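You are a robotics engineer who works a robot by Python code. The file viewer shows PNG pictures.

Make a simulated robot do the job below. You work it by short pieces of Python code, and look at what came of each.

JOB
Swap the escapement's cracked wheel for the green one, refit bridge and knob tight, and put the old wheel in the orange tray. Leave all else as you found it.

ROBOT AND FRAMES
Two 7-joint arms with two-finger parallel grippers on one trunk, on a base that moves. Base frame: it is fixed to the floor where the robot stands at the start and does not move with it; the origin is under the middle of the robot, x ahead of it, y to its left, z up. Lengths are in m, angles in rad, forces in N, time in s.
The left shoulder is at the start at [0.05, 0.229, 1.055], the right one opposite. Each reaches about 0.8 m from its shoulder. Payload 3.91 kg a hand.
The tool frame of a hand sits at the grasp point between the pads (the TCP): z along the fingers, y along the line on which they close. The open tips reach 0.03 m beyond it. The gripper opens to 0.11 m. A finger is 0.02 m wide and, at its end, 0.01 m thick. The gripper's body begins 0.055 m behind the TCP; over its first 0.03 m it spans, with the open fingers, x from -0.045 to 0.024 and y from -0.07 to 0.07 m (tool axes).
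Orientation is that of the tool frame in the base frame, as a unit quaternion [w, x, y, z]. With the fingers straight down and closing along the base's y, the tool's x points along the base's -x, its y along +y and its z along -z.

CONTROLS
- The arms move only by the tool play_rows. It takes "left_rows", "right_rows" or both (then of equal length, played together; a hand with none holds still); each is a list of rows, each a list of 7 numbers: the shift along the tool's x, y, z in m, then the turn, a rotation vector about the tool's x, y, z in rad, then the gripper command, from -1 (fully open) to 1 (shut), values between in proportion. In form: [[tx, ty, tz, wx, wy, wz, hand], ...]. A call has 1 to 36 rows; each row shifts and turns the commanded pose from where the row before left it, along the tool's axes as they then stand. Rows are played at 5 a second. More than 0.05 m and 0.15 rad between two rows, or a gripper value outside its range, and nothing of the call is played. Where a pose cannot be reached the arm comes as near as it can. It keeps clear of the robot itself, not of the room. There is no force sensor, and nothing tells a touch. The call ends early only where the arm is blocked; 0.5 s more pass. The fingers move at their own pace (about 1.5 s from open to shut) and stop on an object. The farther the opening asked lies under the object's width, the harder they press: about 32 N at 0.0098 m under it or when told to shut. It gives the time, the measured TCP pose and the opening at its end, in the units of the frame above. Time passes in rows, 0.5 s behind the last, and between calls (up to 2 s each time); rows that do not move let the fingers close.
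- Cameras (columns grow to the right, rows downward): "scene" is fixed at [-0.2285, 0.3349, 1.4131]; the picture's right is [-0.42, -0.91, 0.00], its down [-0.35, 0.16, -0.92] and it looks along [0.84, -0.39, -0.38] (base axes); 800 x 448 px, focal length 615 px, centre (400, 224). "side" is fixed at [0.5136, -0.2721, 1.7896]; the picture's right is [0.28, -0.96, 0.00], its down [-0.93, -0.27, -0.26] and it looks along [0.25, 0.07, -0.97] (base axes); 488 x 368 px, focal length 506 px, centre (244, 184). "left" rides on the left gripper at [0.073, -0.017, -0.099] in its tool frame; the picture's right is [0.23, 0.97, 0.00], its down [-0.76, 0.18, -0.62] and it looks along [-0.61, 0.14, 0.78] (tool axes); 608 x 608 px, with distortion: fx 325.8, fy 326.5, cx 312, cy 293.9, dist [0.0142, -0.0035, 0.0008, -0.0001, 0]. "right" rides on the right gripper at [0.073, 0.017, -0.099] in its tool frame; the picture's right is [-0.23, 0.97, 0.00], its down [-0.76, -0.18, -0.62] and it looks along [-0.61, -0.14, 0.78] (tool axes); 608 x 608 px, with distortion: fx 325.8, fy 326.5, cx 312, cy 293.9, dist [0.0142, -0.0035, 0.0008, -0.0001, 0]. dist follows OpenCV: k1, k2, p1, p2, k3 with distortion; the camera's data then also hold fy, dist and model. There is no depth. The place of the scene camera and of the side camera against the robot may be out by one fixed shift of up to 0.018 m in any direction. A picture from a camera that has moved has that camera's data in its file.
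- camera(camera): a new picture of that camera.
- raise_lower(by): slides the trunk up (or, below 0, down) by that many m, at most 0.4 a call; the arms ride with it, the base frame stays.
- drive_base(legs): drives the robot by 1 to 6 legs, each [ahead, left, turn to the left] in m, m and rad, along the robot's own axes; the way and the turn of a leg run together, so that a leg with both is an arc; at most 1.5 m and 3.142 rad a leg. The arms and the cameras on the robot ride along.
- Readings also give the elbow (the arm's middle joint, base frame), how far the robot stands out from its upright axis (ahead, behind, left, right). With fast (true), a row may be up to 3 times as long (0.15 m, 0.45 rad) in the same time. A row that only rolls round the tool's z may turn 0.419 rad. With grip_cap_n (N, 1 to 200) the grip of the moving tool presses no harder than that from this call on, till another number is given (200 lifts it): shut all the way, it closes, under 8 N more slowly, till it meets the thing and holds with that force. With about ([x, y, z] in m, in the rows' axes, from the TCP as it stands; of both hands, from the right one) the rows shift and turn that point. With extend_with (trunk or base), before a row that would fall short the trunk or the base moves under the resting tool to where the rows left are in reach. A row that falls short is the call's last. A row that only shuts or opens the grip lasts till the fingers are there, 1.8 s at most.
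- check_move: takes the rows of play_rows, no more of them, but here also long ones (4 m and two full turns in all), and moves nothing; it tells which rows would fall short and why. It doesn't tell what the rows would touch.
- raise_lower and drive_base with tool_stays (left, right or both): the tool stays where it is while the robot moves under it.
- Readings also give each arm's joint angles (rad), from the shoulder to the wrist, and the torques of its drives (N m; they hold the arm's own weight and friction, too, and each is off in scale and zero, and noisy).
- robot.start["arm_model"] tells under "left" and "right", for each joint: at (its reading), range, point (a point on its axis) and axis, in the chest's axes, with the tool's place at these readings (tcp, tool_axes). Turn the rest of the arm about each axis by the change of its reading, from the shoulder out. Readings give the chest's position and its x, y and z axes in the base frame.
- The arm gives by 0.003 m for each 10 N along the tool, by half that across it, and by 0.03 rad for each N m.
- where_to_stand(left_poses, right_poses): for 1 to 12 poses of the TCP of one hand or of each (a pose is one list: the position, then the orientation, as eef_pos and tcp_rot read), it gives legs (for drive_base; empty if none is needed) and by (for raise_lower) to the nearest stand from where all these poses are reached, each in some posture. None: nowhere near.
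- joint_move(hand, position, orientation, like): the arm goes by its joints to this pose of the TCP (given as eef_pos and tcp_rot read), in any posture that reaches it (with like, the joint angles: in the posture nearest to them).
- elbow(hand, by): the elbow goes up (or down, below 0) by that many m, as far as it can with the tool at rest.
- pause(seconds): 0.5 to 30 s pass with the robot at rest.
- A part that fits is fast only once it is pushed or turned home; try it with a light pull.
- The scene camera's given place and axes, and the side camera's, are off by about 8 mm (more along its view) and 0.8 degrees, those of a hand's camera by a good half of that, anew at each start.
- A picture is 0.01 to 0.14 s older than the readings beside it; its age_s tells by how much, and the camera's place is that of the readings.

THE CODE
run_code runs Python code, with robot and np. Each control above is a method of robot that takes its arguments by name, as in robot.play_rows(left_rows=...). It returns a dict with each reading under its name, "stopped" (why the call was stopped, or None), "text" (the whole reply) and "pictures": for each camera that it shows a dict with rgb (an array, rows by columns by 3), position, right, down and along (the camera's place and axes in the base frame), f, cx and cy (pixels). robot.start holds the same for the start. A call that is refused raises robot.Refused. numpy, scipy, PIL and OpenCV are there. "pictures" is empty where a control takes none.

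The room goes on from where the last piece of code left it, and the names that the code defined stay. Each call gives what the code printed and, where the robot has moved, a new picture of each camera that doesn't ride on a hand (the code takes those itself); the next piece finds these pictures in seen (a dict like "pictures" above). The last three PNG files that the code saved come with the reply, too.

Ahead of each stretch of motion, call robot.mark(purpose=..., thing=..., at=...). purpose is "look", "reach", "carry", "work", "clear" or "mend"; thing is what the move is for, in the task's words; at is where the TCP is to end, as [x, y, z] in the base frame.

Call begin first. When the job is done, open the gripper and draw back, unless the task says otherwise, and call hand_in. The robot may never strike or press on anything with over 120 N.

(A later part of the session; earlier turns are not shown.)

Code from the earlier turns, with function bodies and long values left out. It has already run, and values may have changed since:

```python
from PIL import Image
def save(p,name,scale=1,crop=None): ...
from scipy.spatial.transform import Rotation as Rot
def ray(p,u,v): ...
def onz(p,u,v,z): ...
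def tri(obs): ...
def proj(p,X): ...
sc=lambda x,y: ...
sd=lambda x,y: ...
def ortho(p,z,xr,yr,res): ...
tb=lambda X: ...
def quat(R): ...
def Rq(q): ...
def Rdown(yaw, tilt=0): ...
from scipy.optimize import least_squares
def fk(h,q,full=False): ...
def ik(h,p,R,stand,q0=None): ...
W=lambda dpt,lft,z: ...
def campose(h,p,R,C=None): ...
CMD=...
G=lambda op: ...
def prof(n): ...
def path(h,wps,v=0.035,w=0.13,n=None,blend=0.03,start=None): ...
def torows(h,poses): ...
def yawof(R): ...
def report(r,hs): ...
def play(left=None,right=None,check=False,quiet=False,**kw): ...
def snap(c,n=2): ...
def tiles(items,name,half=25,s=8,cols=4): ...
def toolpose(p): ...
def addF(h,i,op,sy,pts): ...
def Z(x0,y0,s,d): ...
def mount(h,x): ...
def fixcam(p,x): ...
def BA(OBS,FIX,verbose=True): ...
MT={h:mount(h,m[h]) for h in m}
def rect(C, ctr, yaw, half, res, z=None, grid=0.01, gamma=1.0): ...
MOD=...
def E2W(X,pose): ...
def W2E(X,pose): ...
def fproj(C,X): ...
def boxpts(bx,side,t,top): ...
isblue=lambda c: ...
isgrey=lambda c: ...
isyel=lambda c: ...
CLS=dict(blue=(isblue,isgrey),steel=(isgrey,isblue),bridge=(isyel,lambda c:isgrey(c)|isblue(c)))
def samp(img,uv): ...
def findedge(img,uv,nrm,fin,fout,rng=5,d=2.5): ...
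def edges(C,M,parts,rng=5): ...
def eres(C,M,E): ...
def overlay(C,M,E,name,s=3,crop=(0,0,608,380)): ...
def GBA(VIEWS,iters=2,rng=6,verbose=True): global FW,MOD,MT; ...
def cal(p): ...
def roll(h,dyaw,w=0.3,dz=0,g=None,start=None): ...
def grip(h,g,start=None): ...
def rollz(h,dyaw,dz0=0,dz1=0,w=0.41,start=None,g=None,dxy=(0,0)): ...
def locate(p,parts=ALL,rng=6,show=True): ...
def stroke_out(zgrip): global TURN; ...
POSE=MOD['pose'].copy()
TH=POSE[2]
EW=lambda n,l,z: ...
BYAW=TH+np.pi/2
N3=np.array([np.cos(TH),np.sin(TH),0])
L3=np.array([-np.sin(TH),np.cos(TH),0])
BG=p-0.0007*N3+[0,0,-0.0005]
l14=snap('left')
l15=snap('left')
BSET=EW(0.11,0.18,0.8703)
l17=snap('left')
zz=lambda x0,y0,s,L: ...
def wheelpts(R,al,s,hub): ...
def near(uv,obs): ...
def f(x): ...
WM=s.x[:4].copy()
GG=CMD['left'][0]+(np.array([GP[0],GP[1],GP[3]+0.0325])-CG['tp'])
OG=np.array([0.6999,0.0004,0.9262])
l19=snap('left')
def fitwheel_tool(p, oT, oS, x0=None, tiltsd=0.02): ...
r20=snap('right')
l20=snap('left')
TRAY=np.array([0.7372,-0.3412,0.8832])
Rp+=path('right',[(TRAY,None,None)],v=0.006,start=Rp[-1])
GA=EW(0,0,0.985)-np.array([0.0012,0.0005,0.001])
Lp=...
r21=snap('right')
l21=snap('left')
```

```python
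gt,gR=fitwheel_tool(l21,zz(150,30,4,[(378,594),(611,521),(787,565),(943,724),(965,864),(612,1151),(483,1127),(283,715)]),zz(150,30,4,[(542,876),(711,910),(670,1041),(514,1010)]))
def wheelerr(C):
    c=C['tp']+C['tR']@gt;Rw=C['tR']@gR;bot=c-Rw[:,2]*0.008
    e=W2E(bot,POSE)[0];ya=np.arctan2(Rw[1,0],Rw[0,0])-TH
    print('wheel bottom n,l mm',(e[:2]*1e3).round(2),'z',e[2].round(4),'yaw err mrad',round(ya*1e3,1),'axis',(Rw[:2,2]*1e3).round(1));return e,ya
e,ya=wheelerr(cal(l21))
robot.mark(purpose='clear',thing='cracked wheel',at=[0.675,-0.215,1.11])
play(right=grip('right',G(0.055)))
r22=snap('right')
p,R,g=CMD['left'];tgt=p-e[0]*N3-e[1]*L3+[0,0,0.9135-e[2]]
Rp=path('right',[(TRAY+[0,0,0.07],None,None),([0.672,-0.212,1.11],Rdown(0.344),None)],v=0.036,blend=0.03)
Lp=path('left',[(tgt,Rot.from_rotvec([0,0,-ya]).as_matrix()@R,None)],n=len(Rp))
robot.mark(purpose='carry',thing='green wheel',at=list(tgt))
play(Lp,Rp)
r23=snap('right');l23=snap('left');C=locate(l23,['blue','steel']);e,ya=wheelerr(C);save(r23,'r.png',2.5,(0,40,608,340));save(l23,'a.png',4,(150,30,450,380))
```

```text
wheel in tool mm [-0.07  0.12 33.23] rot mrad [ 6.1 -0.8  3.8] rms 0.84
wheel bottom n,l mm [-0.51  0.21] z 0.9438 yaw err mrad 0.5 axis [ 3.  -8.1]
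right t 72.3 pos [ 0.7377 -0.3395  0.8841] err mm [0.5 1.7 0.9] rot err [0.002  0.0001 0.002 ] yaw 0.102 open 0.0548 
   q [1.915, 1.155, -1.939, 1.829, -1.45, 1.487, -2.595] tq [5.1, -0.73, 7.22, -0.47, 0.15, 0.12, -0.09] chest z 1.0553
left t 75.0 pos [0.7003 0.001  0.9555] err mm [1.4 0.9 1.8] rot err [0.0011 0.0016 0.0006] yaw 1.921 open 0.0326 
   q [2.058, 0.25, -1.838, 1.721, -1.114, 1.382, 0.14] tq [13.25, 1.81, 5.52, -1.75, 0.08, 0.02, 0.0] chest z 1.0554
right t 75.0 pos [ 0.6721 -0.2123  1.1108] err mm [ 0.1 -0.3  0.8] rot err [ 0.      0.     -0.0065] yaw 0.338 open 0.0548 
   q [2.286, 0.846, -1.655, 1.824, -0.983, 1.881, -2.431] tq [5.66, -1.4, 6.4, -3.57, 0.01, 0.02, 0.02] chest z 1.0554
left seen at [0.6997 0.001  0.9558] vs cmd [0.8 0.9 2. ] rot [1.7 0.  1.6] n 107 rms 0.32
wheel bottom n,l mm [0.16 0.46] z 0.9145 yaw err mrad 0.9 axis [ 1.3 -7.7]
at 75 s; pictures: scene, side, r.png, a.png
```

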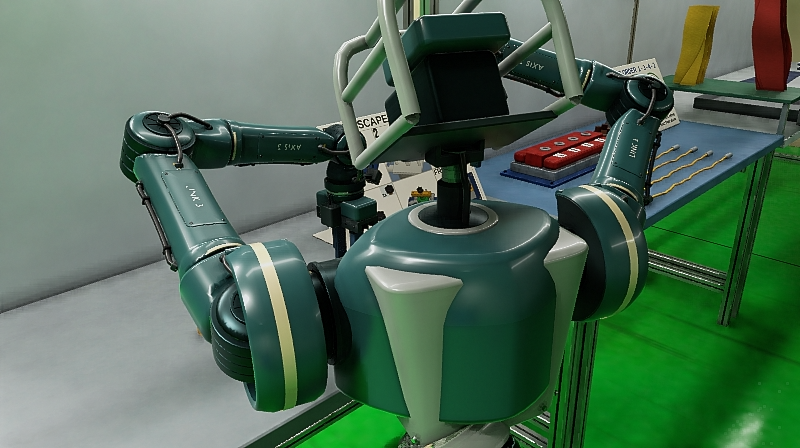

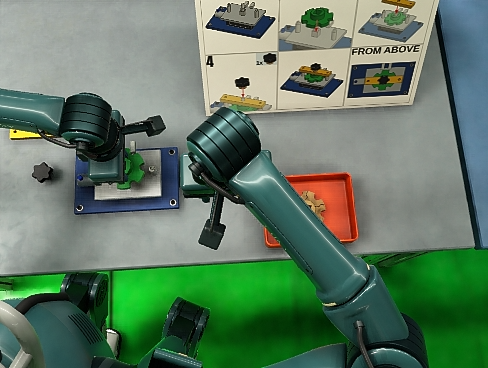

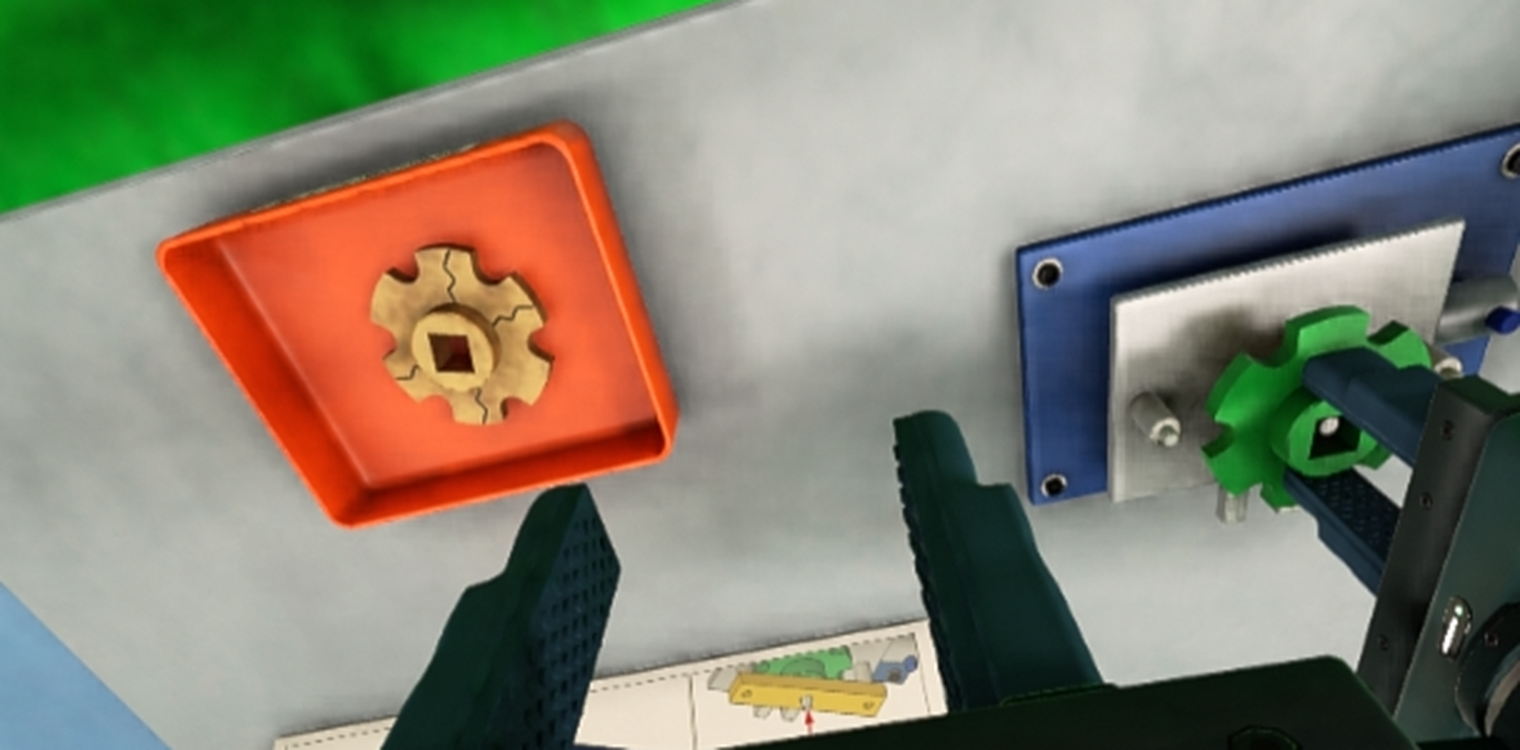

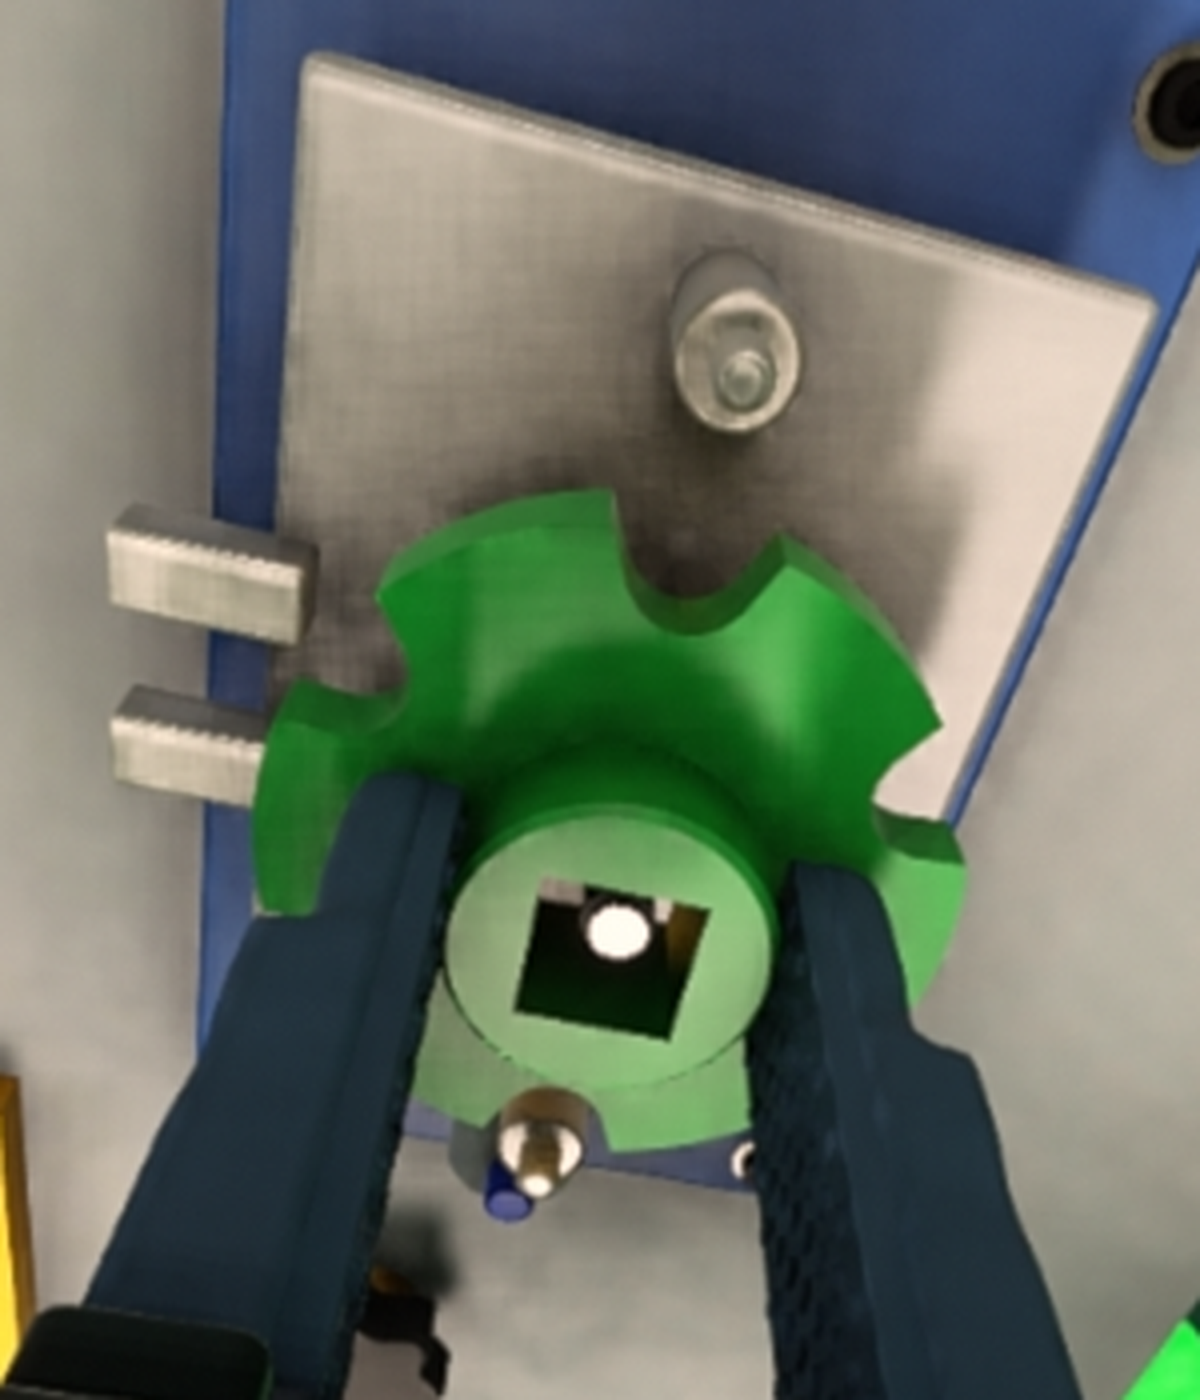

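```python
print('stud predicted',(fproj(C,EW(0,0,0.9291)[None])[0]-[150,30])*4,'pins',(fproj(C,np.array([EW(0,-.05,.9165),EW(0,.05,.9165)]))-[150,30])*4)
p,R,g=CMD['left'];tgt=p-e[0]*N3-e[1]*L3+[0,0,0.8965-e[2]]
robot.mark(purpose='work',thing='green wheel',at=list(tgt+[0,0,-0.011]))
play(path('left',[(p-e[0]*N3-e[1]*L3+[0,0,-0.003],None,None),(tgt,None,None)],v=0.004,blend=0))
l24=snap('left');C=locate(l24,['blue','steel']);e,ya=wheelerr(C);save(l24,'a.png',4,(150,80,450,380))
```

```text
stud predicted [612.9817 917.9955] pins [[ 739.0667  371.5596]
 [ 534.3933 1174.5702]]
left t 76.9 pos [0.6996 0.0003 0.9374] err mm [0.7 0.7 1.7] rot err [0.0013 0.0088 0.0018] yaw 1.922 open 0.0326 
   q [2.03, 0.244, -1.859, 1.733, -1.143, 1.353, 0.154] tq [13.88, 2.26, 5.15, -2.29, -0.37, -0.6, 0.13] chest z 1.0554
left seen at [0.6997 0.0009 0.9371] vs cmd [0.8 1.3 1.4] rot [0.  4.7 0.3] n 85 rms 0.21
wheel bottom n,l mm [-0.03  0.38] z 0.8959 yaw err mrad -0.4 axis [ 6. -6.]
at 77 s; pictures: scene, side, a.png
```

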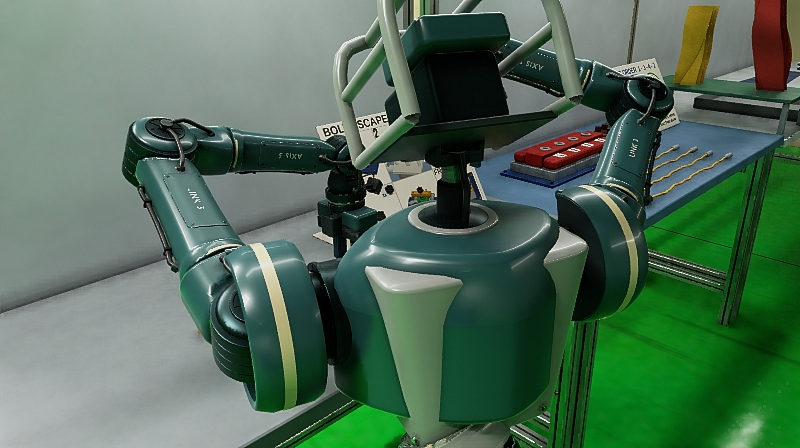

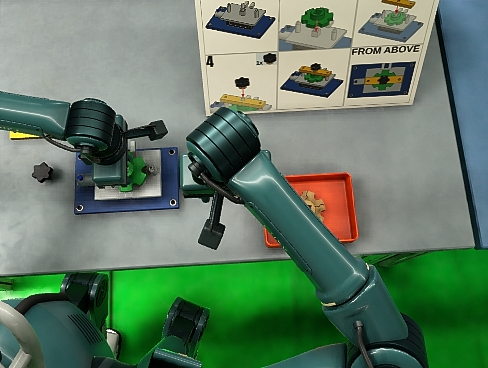

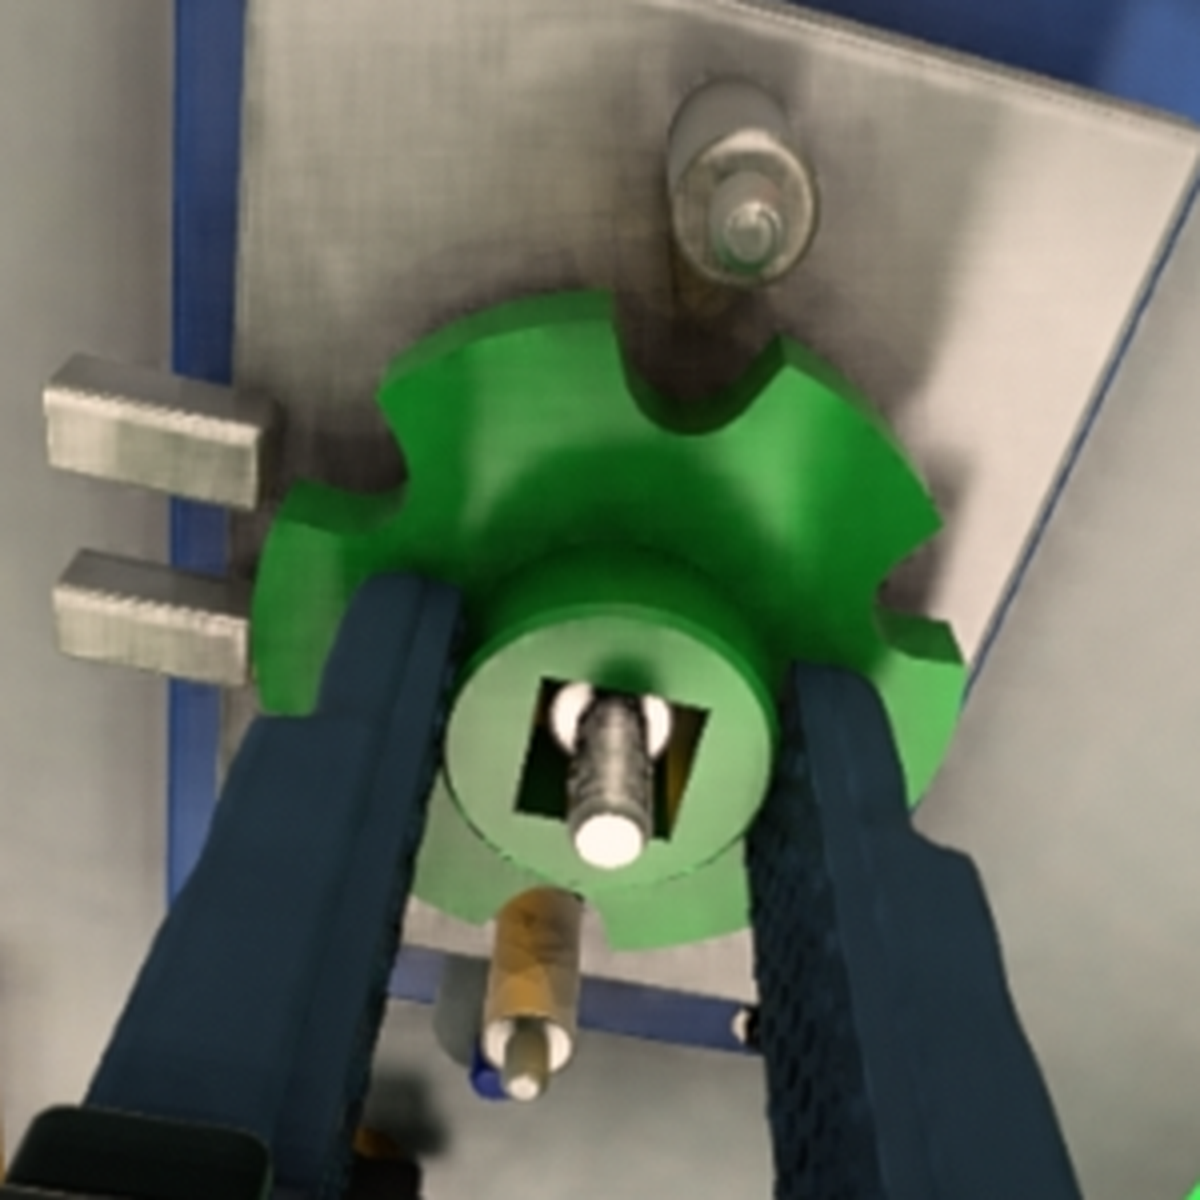

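```python
p,R,g=CMD['left'];tgt=p+[0.0002,0.0003,0.8858-e[2]-0.0025]
play(path('left',[(tgt,None,None)],v=0.004,blend=0))
l25=snap('left');C=locate(l25,['blue','steel']);e,ya=wheelerr(C);save(l25,'a.png',4,(150,80,450,380));r25=snap('right');save(r25,'r.png',6,(385,80,608,270))
```

```text
left t 78.1 pos [0.7002 0.0002 0.928 ] err mm [1.1 0.3 4.9] rot err [-0.0016  0.0011 -0.001 ] yaw 1.919 open 0.0326 
   q [2.014, 0.244, -1.871, 1.745, -1.164, 1.33, 0.164] tq [10.36, 0.31, 3.2, -2.06, -0.58, -0.67, 0.05] chest z 1.0556
left seen at [0.6995 0.001  0.9273] vs cmd [0.4 1.1 4.2] rot [-2.9 -1.6  0.6] n 92 rms 0.22
wheel bottom n,l mm [-0.01  0.32] z 0.8861 yaw err mrad -0.1 axis [-0.3 -3.1]
at 78 s; pictures: scene, side, a.png, r.png
```

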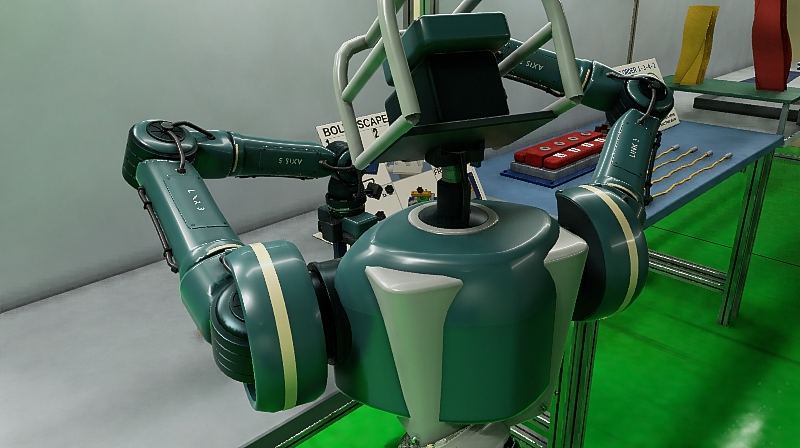

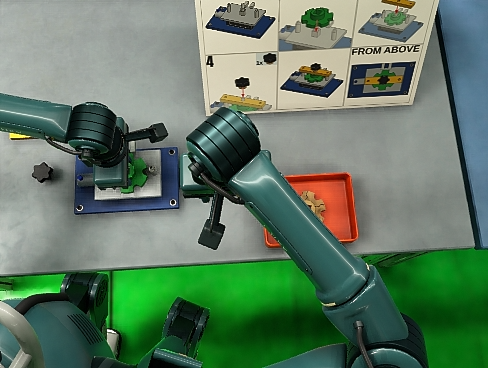

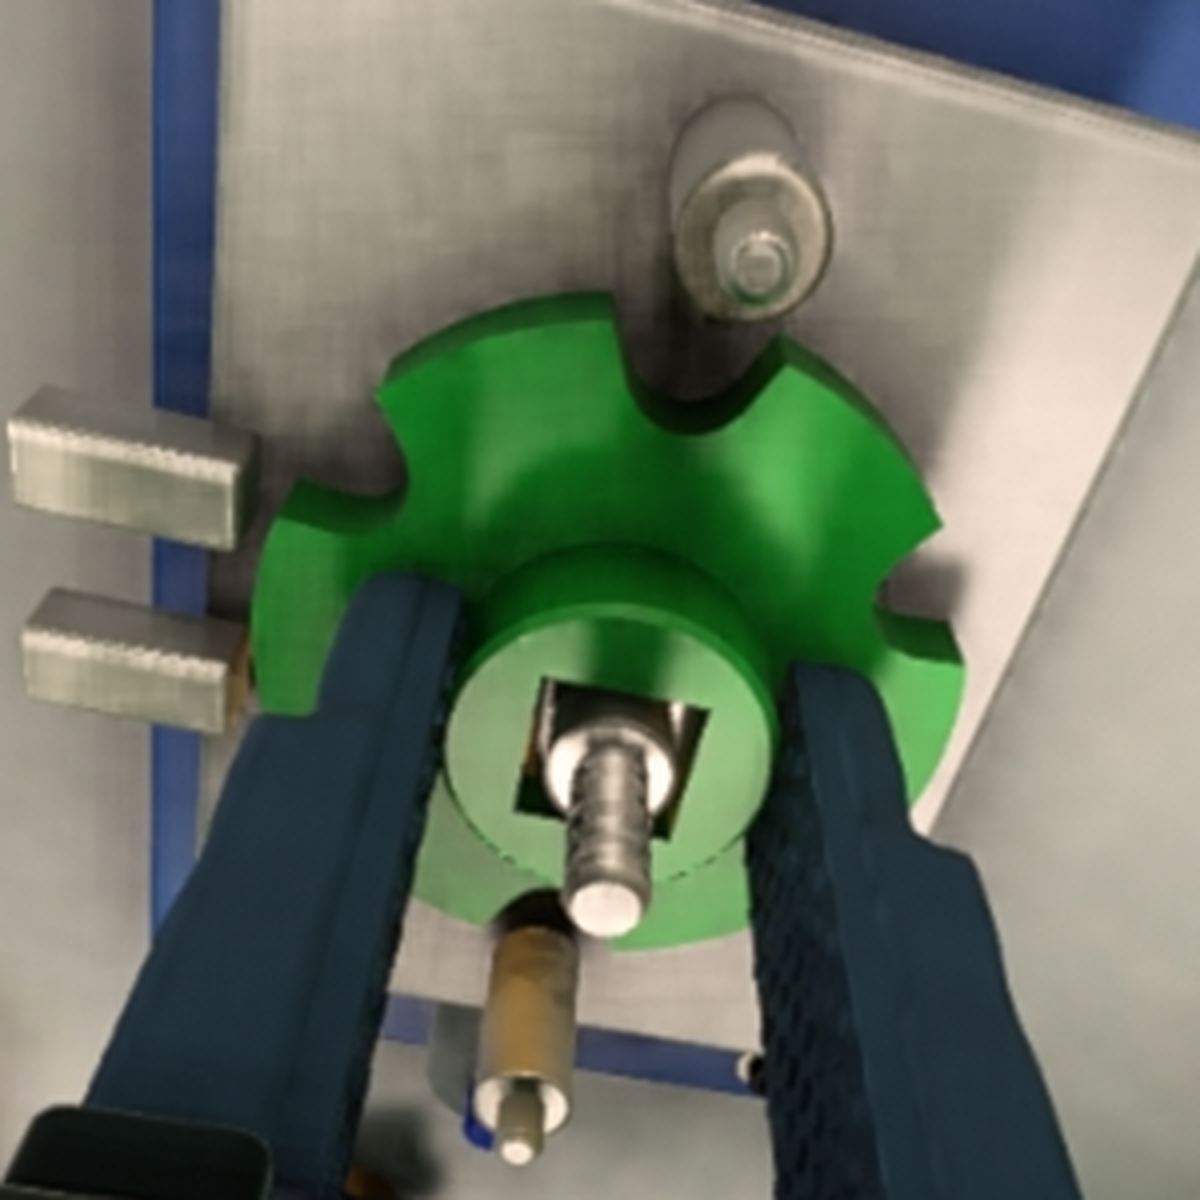

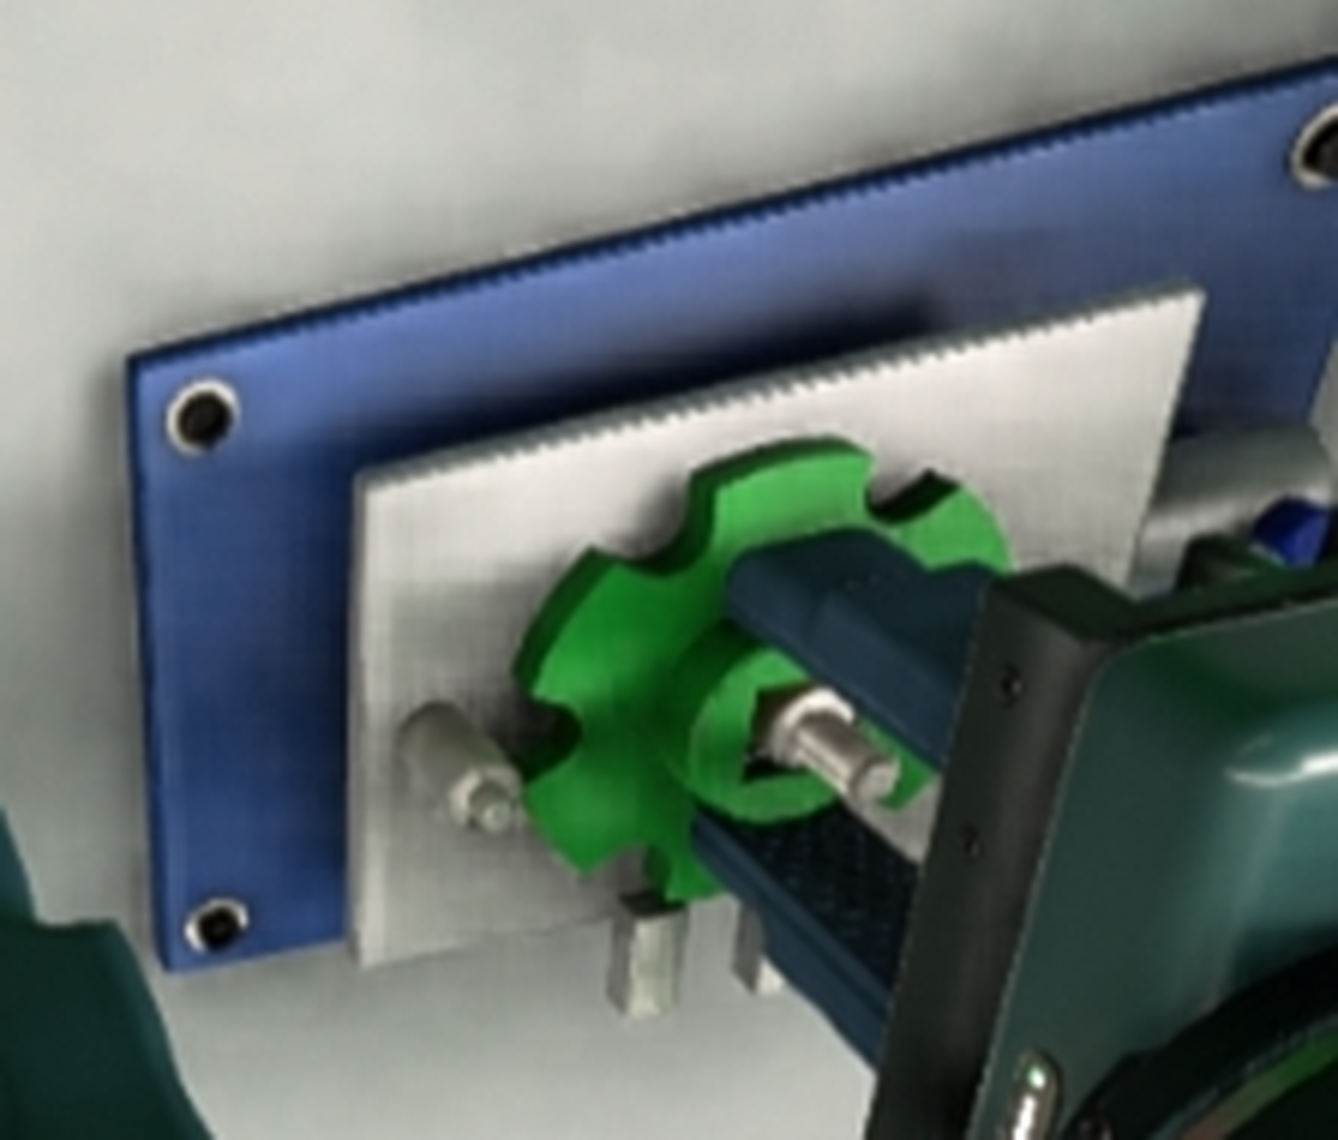

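```python
p,R,g=CMD['left'];PW=p.copy()
play([[PW+[0,0,-0.0025],R,g]])
l26=snap('left');C=locate(l26,['blue','steel']);wheelerr(C)
play([[PW+[0,0,0.001],R,g],[PW+[0,0,0.0042],R,g]])
l27=snap('left');C=locate(l27,['blue','steel']);wheelerr(C)
def side_by_side(ps,name,crop,s):
    Image.fromarray(np.hstack([np.array(Image.fromarray(p['rgb']).crop(crop).resize(((crop[2]-crop[0])*s,(crop[3]-crop[1])*s),Image.LANCZOS)) for p in ps])).save(name)
side_by_side([l25,l26,l27],'a.png',(250,190,360,380),5)
```

```text
left t 78.5 pos [0.7001 0.0002 0.928 ] err mm [1.  0.3 7.4] rot err [-0.0028 -0.0005 -0.001 ] yaw 1.919 open 0.0326 
   q [2.014, 0.244, -1.871, 1.745, -1.166, 1.33, 0.164] tq [8.32, 0.6, 2.22, -0.51, -0.26, -0.46, -0.01] chest z 1.0556
left seen at [0.6995 0.001  0.9273] vs cmd [0.4 1.1 6.7] rot [-3.5 -1.4  0.7] n 87 rms 0.19
wheel bottom n,l mm [-0.01  0.32] z 0.8861 yaw err mrad -0.1 axis [-0.1 -2.5]
left t 79.3 pos [ 0.6998 -0.0005  0.9284] err mm [ 0.7 -0.4  1.1] rot err [-0.0011 -0.0016 -0.001 ] yaw 1.919 open 0.0326 
   q [2.018, 0.246, -1.869, 1.751, -1.168, 1.33, 0.168] tq [13.56, 2.03, 5.16, -1.81, 0.04, 0.07, -0.02] chest z 1.0553
left seen at [0.6994 0.001  0.9277] vs cmd [0.3 1.1 0.4] rot [-3.6 -4.   0.5] n 90 rms 0.31
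wheel bottom n,l mm [-0.02  0.33] z 0.8865 yaw err mrad -0.2 axis [-2.7 -2.4]
at 79 s; pictures: scene, side, a.png
```

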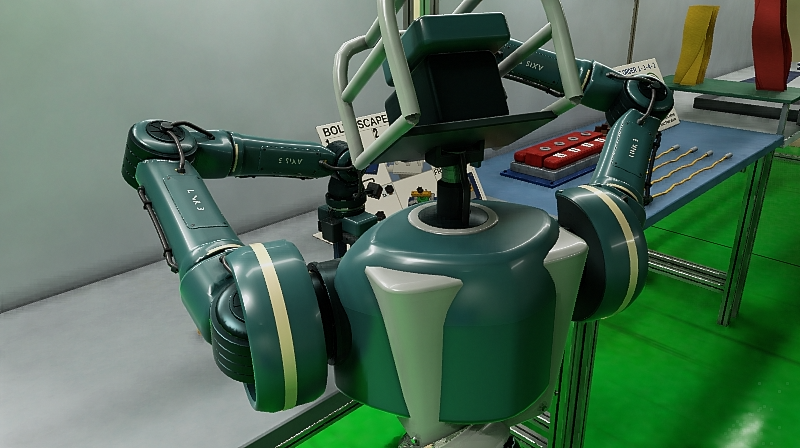

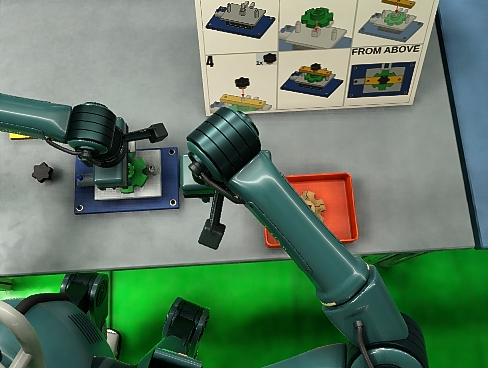

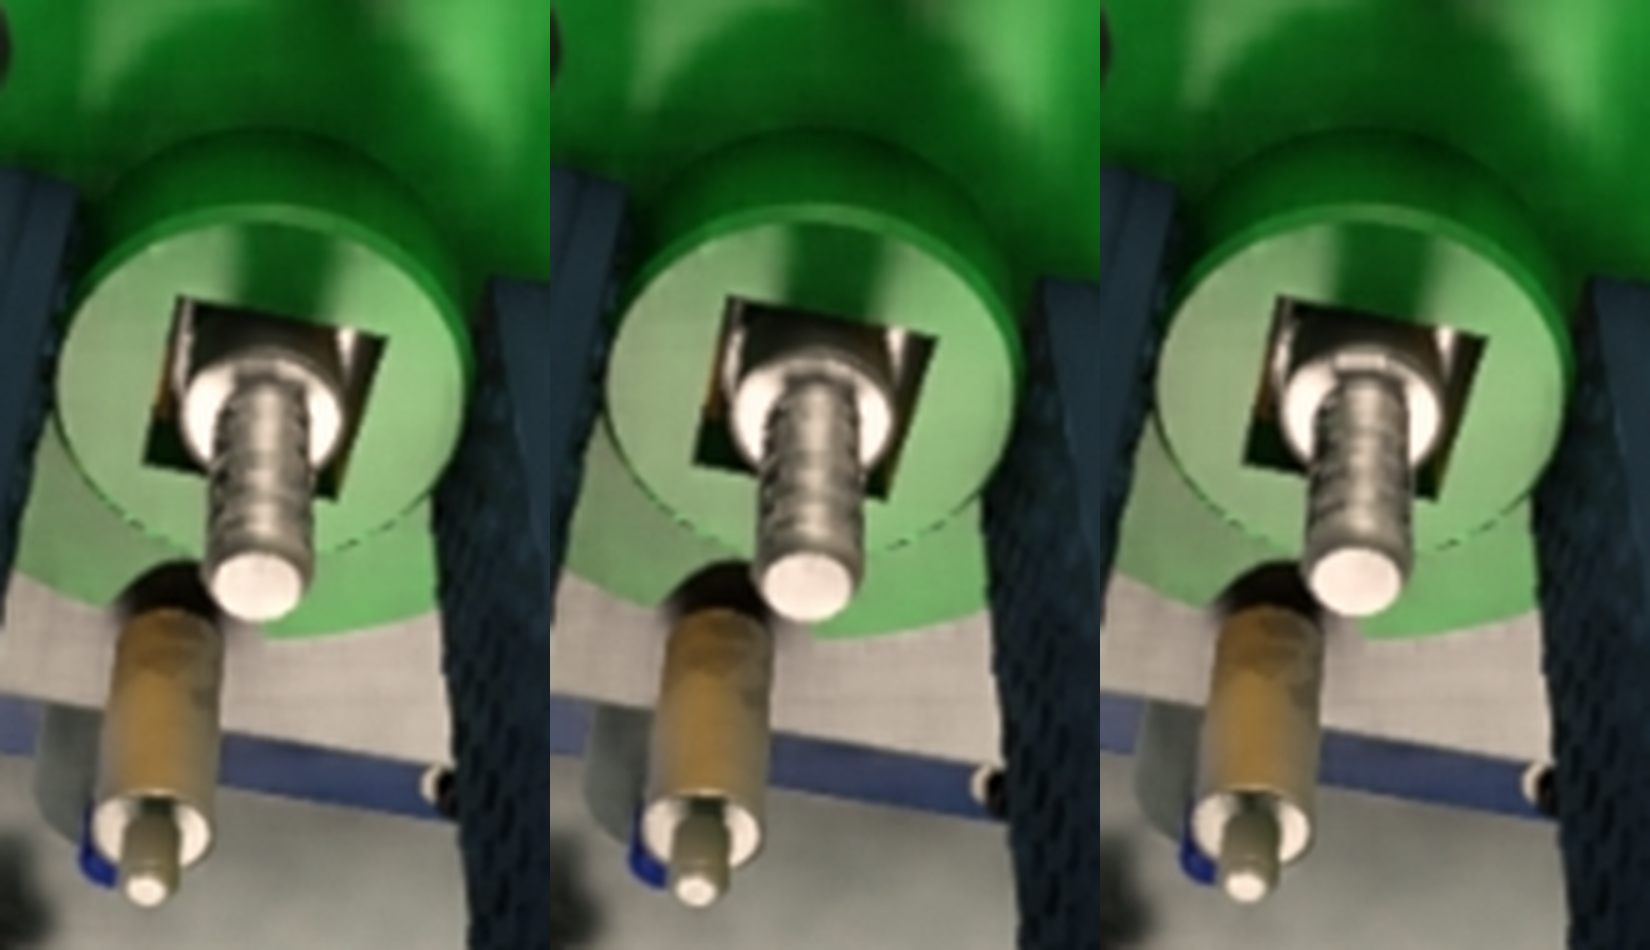

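```python
R=CMD['left'][1]
x=[[PW+[0,0,0.0],R,1.0],[PW+[0,0,-0.001],R,1.0],[PW+[0,0,0.002],R,1.0]]
play(x,quiet=True)
robot.mark(purpose='clear',thing='green wheel',at=list(PW+[0,0,.06]))
play(grip('left',G(0.047)))
l28=snap('left');C=locate(l28,['blue','steel'])
robot.mark(purpose='reach',thing='bridge',at=list(BSET))
L=path('left',[(PW+[0,0,0.06],None,None),(EW(0.095,0.15,0.975),Rdown(BYAW),G(0.045)),(BSET+[0,0,0.05],None,None),(BSET+[0,0,0.015],None,None)],v=0.03,blend=0.018)
L+=path('left',[(BSET+[0,0,0.0003],None,None)],v=0.008,start=L[-1])
print([W2E(x[0],POSE)[0].round(3).tolist() for x in L])
play(L)
l29=snap('left');r29=snap('right');side_by_side([l17,l29],'a.png',(200,60,450,400),3);save(r29,'r.png',6,(385,80,608,270))
```

```text
left t 80.6 pos [ 0.7007 -0.0009  0.927 ] err mm [ 1.6 -0.8  1.9] rot err [-0.0028 -0.0005 -0.001 ] yaw 1.919 open 0.0467 
   q [2.012, 0.244, -1.869, 1.744, -1.168, 1.33, 0.164] tq [12.65, 1.1, 4.92, -1.24, -0.03, 0.0, 0.0] chest z 1.0554
left seen at [0.7007 0.0005 0.9261] vs cmd [1.6 0.6 1. ] rot [-4.8 -0.   1.2] n 88 rms 0.28
[[-0.001, -0.001, 0.932], [-0.001, -0.001, 0.946], [-0.001, -0.0, 0.967], [0.006, 0.01, 0.982], [0.021, 0.033, 0.981], [0.036, 0.057, 0.98], [0.051, 0.08, 0.979], [0.066, 0.104, 0.977], [0.081, 0.127, 0.976], [0.094, 0.149, 0.97], [0.102, 0.164, 0.95], [0.108, 0.176, 0.926], [0.11, 0.18, 0.906], [0.11, 0.18, 0.892], [0.11, 0.18, 0.885], [0.11, 0.18, 0.878], [0.11, 0.18, 0.871]]
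left t 84.4 pos [0.7419 0.2088 0.8715] err mm [1.5 1.2 0.9] rot err [-0.0044  0.0006  0.0001] yaw 1.925 open 0.0449 
   q [1.93, 0.819, -2.004, 1.881, -1.382, 1.342, -0.229] tq [11.67, -1.16, 5.1, -0.6, 0.03, -0.05, -0.03] chest z 1.0549
at 84 s; pictures: scene, side, a.png, r.png
```

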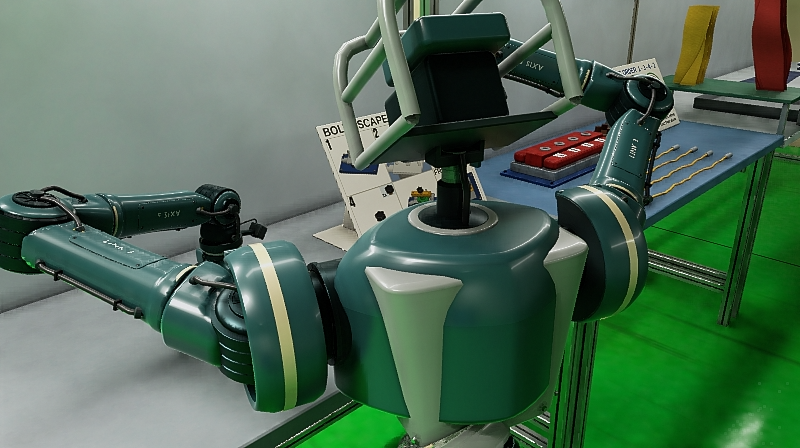

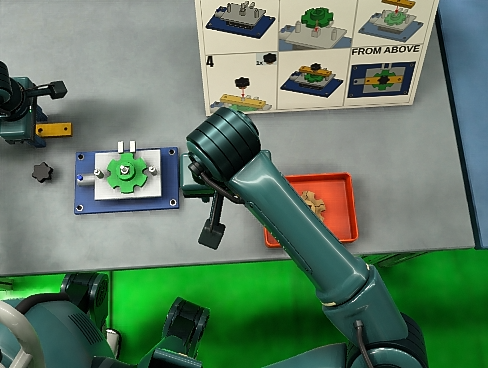

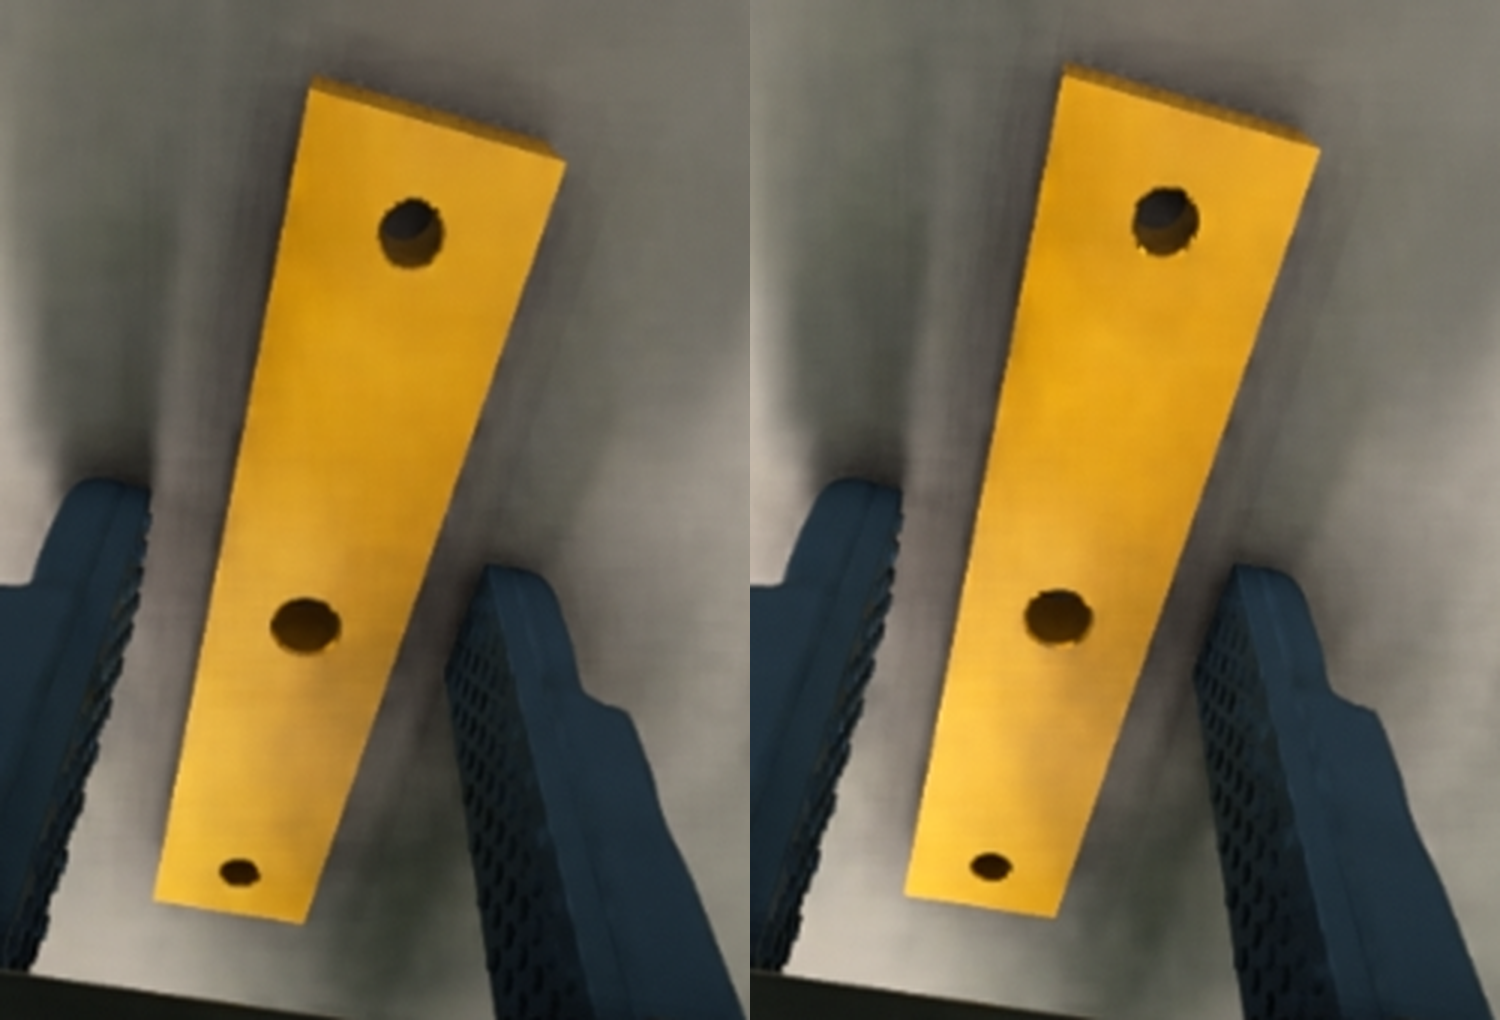

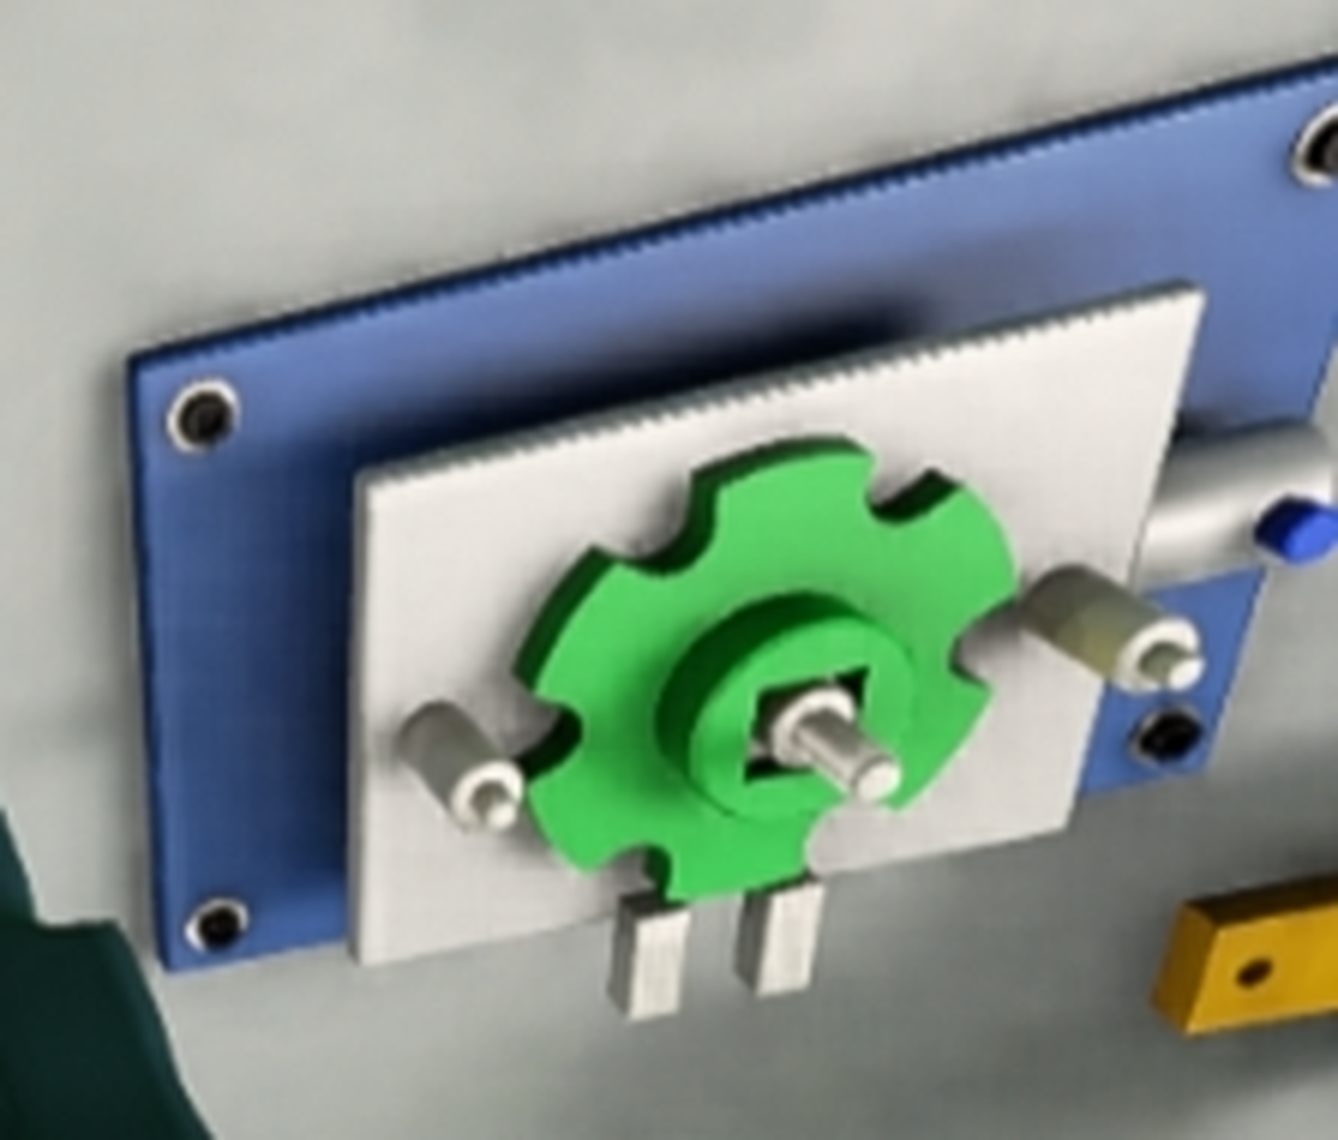

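```python
play(grip('left',1.0))
robot.mark(purpose='carry',thing='bridge',at=list(BG))
BA_=BG+0.001*L3+[0,0,0.027]
L=path('left',[(BSET+[0,0,0.06],None,None),(EW(0.092,0.15,0.98),None,None),(BA_+[0,0,0.022],Rdown(BYAW),None),(BA_,None,None)],v=0.028,blend=0.016)
print([W2E(x[0],POSE)[0].round(3).tolist() for x in L])
play(L)
l30=snap('left');C=locate(l30,['blue','steel']);save(l30,'a.png',3,(130,0,530,400))
def fitbridge(p,show=True):
    # bridge pose in the tool frame, from its outline
    bx=MOD['bridge'];M=dict(pose=np.zeros(3),bridge=np.r_[bx[:4],0,bx[5]-bx[4]]);Rb0=Rdown(np.pi/2).T
    def mk(x):
        Rb=Rb0@Rot.from_rotvec(x[3:]).as_matrix();t=x[:3]
        return dict(campose('left',-Rb.T@t,Rb.T,MT['left']),rgb=p['rgb'])
    x=np.array([0,0,.0316,0,0,0.])
    old=CLS['bridge'];CLS['bridge']=(isyel,lambda c:isgrey(c)|isblue(c)|((c[...,1]>1.5*c[...,0])&(c[...,1]>1.5*c[...,2])))
    for it in range(2):
        E=edges(mk(x),M,['bridge'],7 if it==0 else 3)
        x=least_squares(lambda x:np.r_[eres(mk(x),M,E)/.5,x[3:5]/.01],x,x_scale=.001,loss='soft_l1').x
    CLS['bridge']=old
    if show: print('bridge in tool mm',(x[:3]*1e3).round(2),'rot',(x[3:]*1e3).round(1),'n',np.bincount(E[0][1],minlength=4),'rms',np.sqrt(np.mean(eres(mk(x),M,E)**2)).round(2))
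    return x[:3],Rb0@Rot.from_rotvec(x[3:]).as_matrix()
def bridgeerr(p,B=None):
    t,Rb=B or fitbridge(p);C=cal(p);c=C['tp']+C['tR']@t;Rw=C['tR']@Rb;e=W2E(c,POSE)[0];ya=np.arctan2(Rw[1,0],Rw[0,0])-TH
    print('  bridge bottom n,l mm',(e[:2]*1e3).round(2),'z',e[2].round(4),'yaw err mrad',round(ya*1e3,1),'axis',(Rw[:2,2]*1e3).round(1));return e,ya
for p_ in (l14,l15,l30): e,ya=bridgeerr(p_)
```

```text
left t 85.2 pos [0.7419 0.2087 0.8715] err mm [1.5 1.1 0.9] rot err [-0.0044  0.0006  0.0001] yaw 1.925 open 0.0253 
   q [1.93, 0.819, -2.004, 1.881, -1.382, 1.342, -0.229] tq [12.11, -0.97, 5.5, -0.23, 0.07, -0.01, 0.0] chest z 1.0549
[[0.11, 0.18, 0.877], [0.11, 0.18, 0.891], [0.11, 0.18, 0.91], [0.107, 0.176, 0.936], [0.1, 0.164, 0.958], [0.091, 0.149, 0.976], [0.078, 0.128, 0.981], [0.064, 0.106, 0.983], [0.05, 0.083, 0.984], [0.036, 0.061, 0.986], [0.022, 0.038, 0.987], [0.008, 0.016, 0.989], [0.0, 0.004, 0.984], [-0.002, 0.001, 0.975], [-0.002, 0.001, 0.968]]
left t 88.6 pos [0.6982 0.0011 0.9693] err mm [0.5 0.4 1.4] rot err [-0.0044  0.0006  0.0001] yaw 1.925 open 0.0253 
   q [2.073, 0.257, -1.813, 1.717, -1.098, 1.41, 0.145] tq [12.9, 1.5, 5.35, -1.77, 0.01, -0.06, 0.04] chest z 1.0551
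left seen at [0.6979 0.0013 0.9693] vs cmd [0.1 0.6 1.4] rot [ 0.1 -1.4  1.5] n 126 rms 0.33
bridge in tool mm [ 0.12 -0.03 30.72] rot [-14.2  -1.2   5. ] n [13  4 30 28] rms 0.15
  bridge bottom n,l mm [ 0.05 -0.18] z 0.9112 yaw err mrad 4.1 axis [-5. 15.]
bridge in tool mm [ 0.13 -0.01 30.68] rot [-15.1   1.7   5.2] n [13  4 30 28] rms 0.15
  bridge bottom n,l mm [-0.58 -0.41] z 0.9173 yaw err mrad 5.2 axis [-6.3 13.3]
bridge in tool mm [ 1.14 -0.19 32.19] rot [-15.9 -11.1   2.8] n [19 13 30 28] rms 0.56
  bridge bottom n,l mm [-1.08  0.09] z 0.9371 yaw err mrad 4.4 axis [-17.4  11. ]
at 89 s; pictures: scene, side, a.png
```

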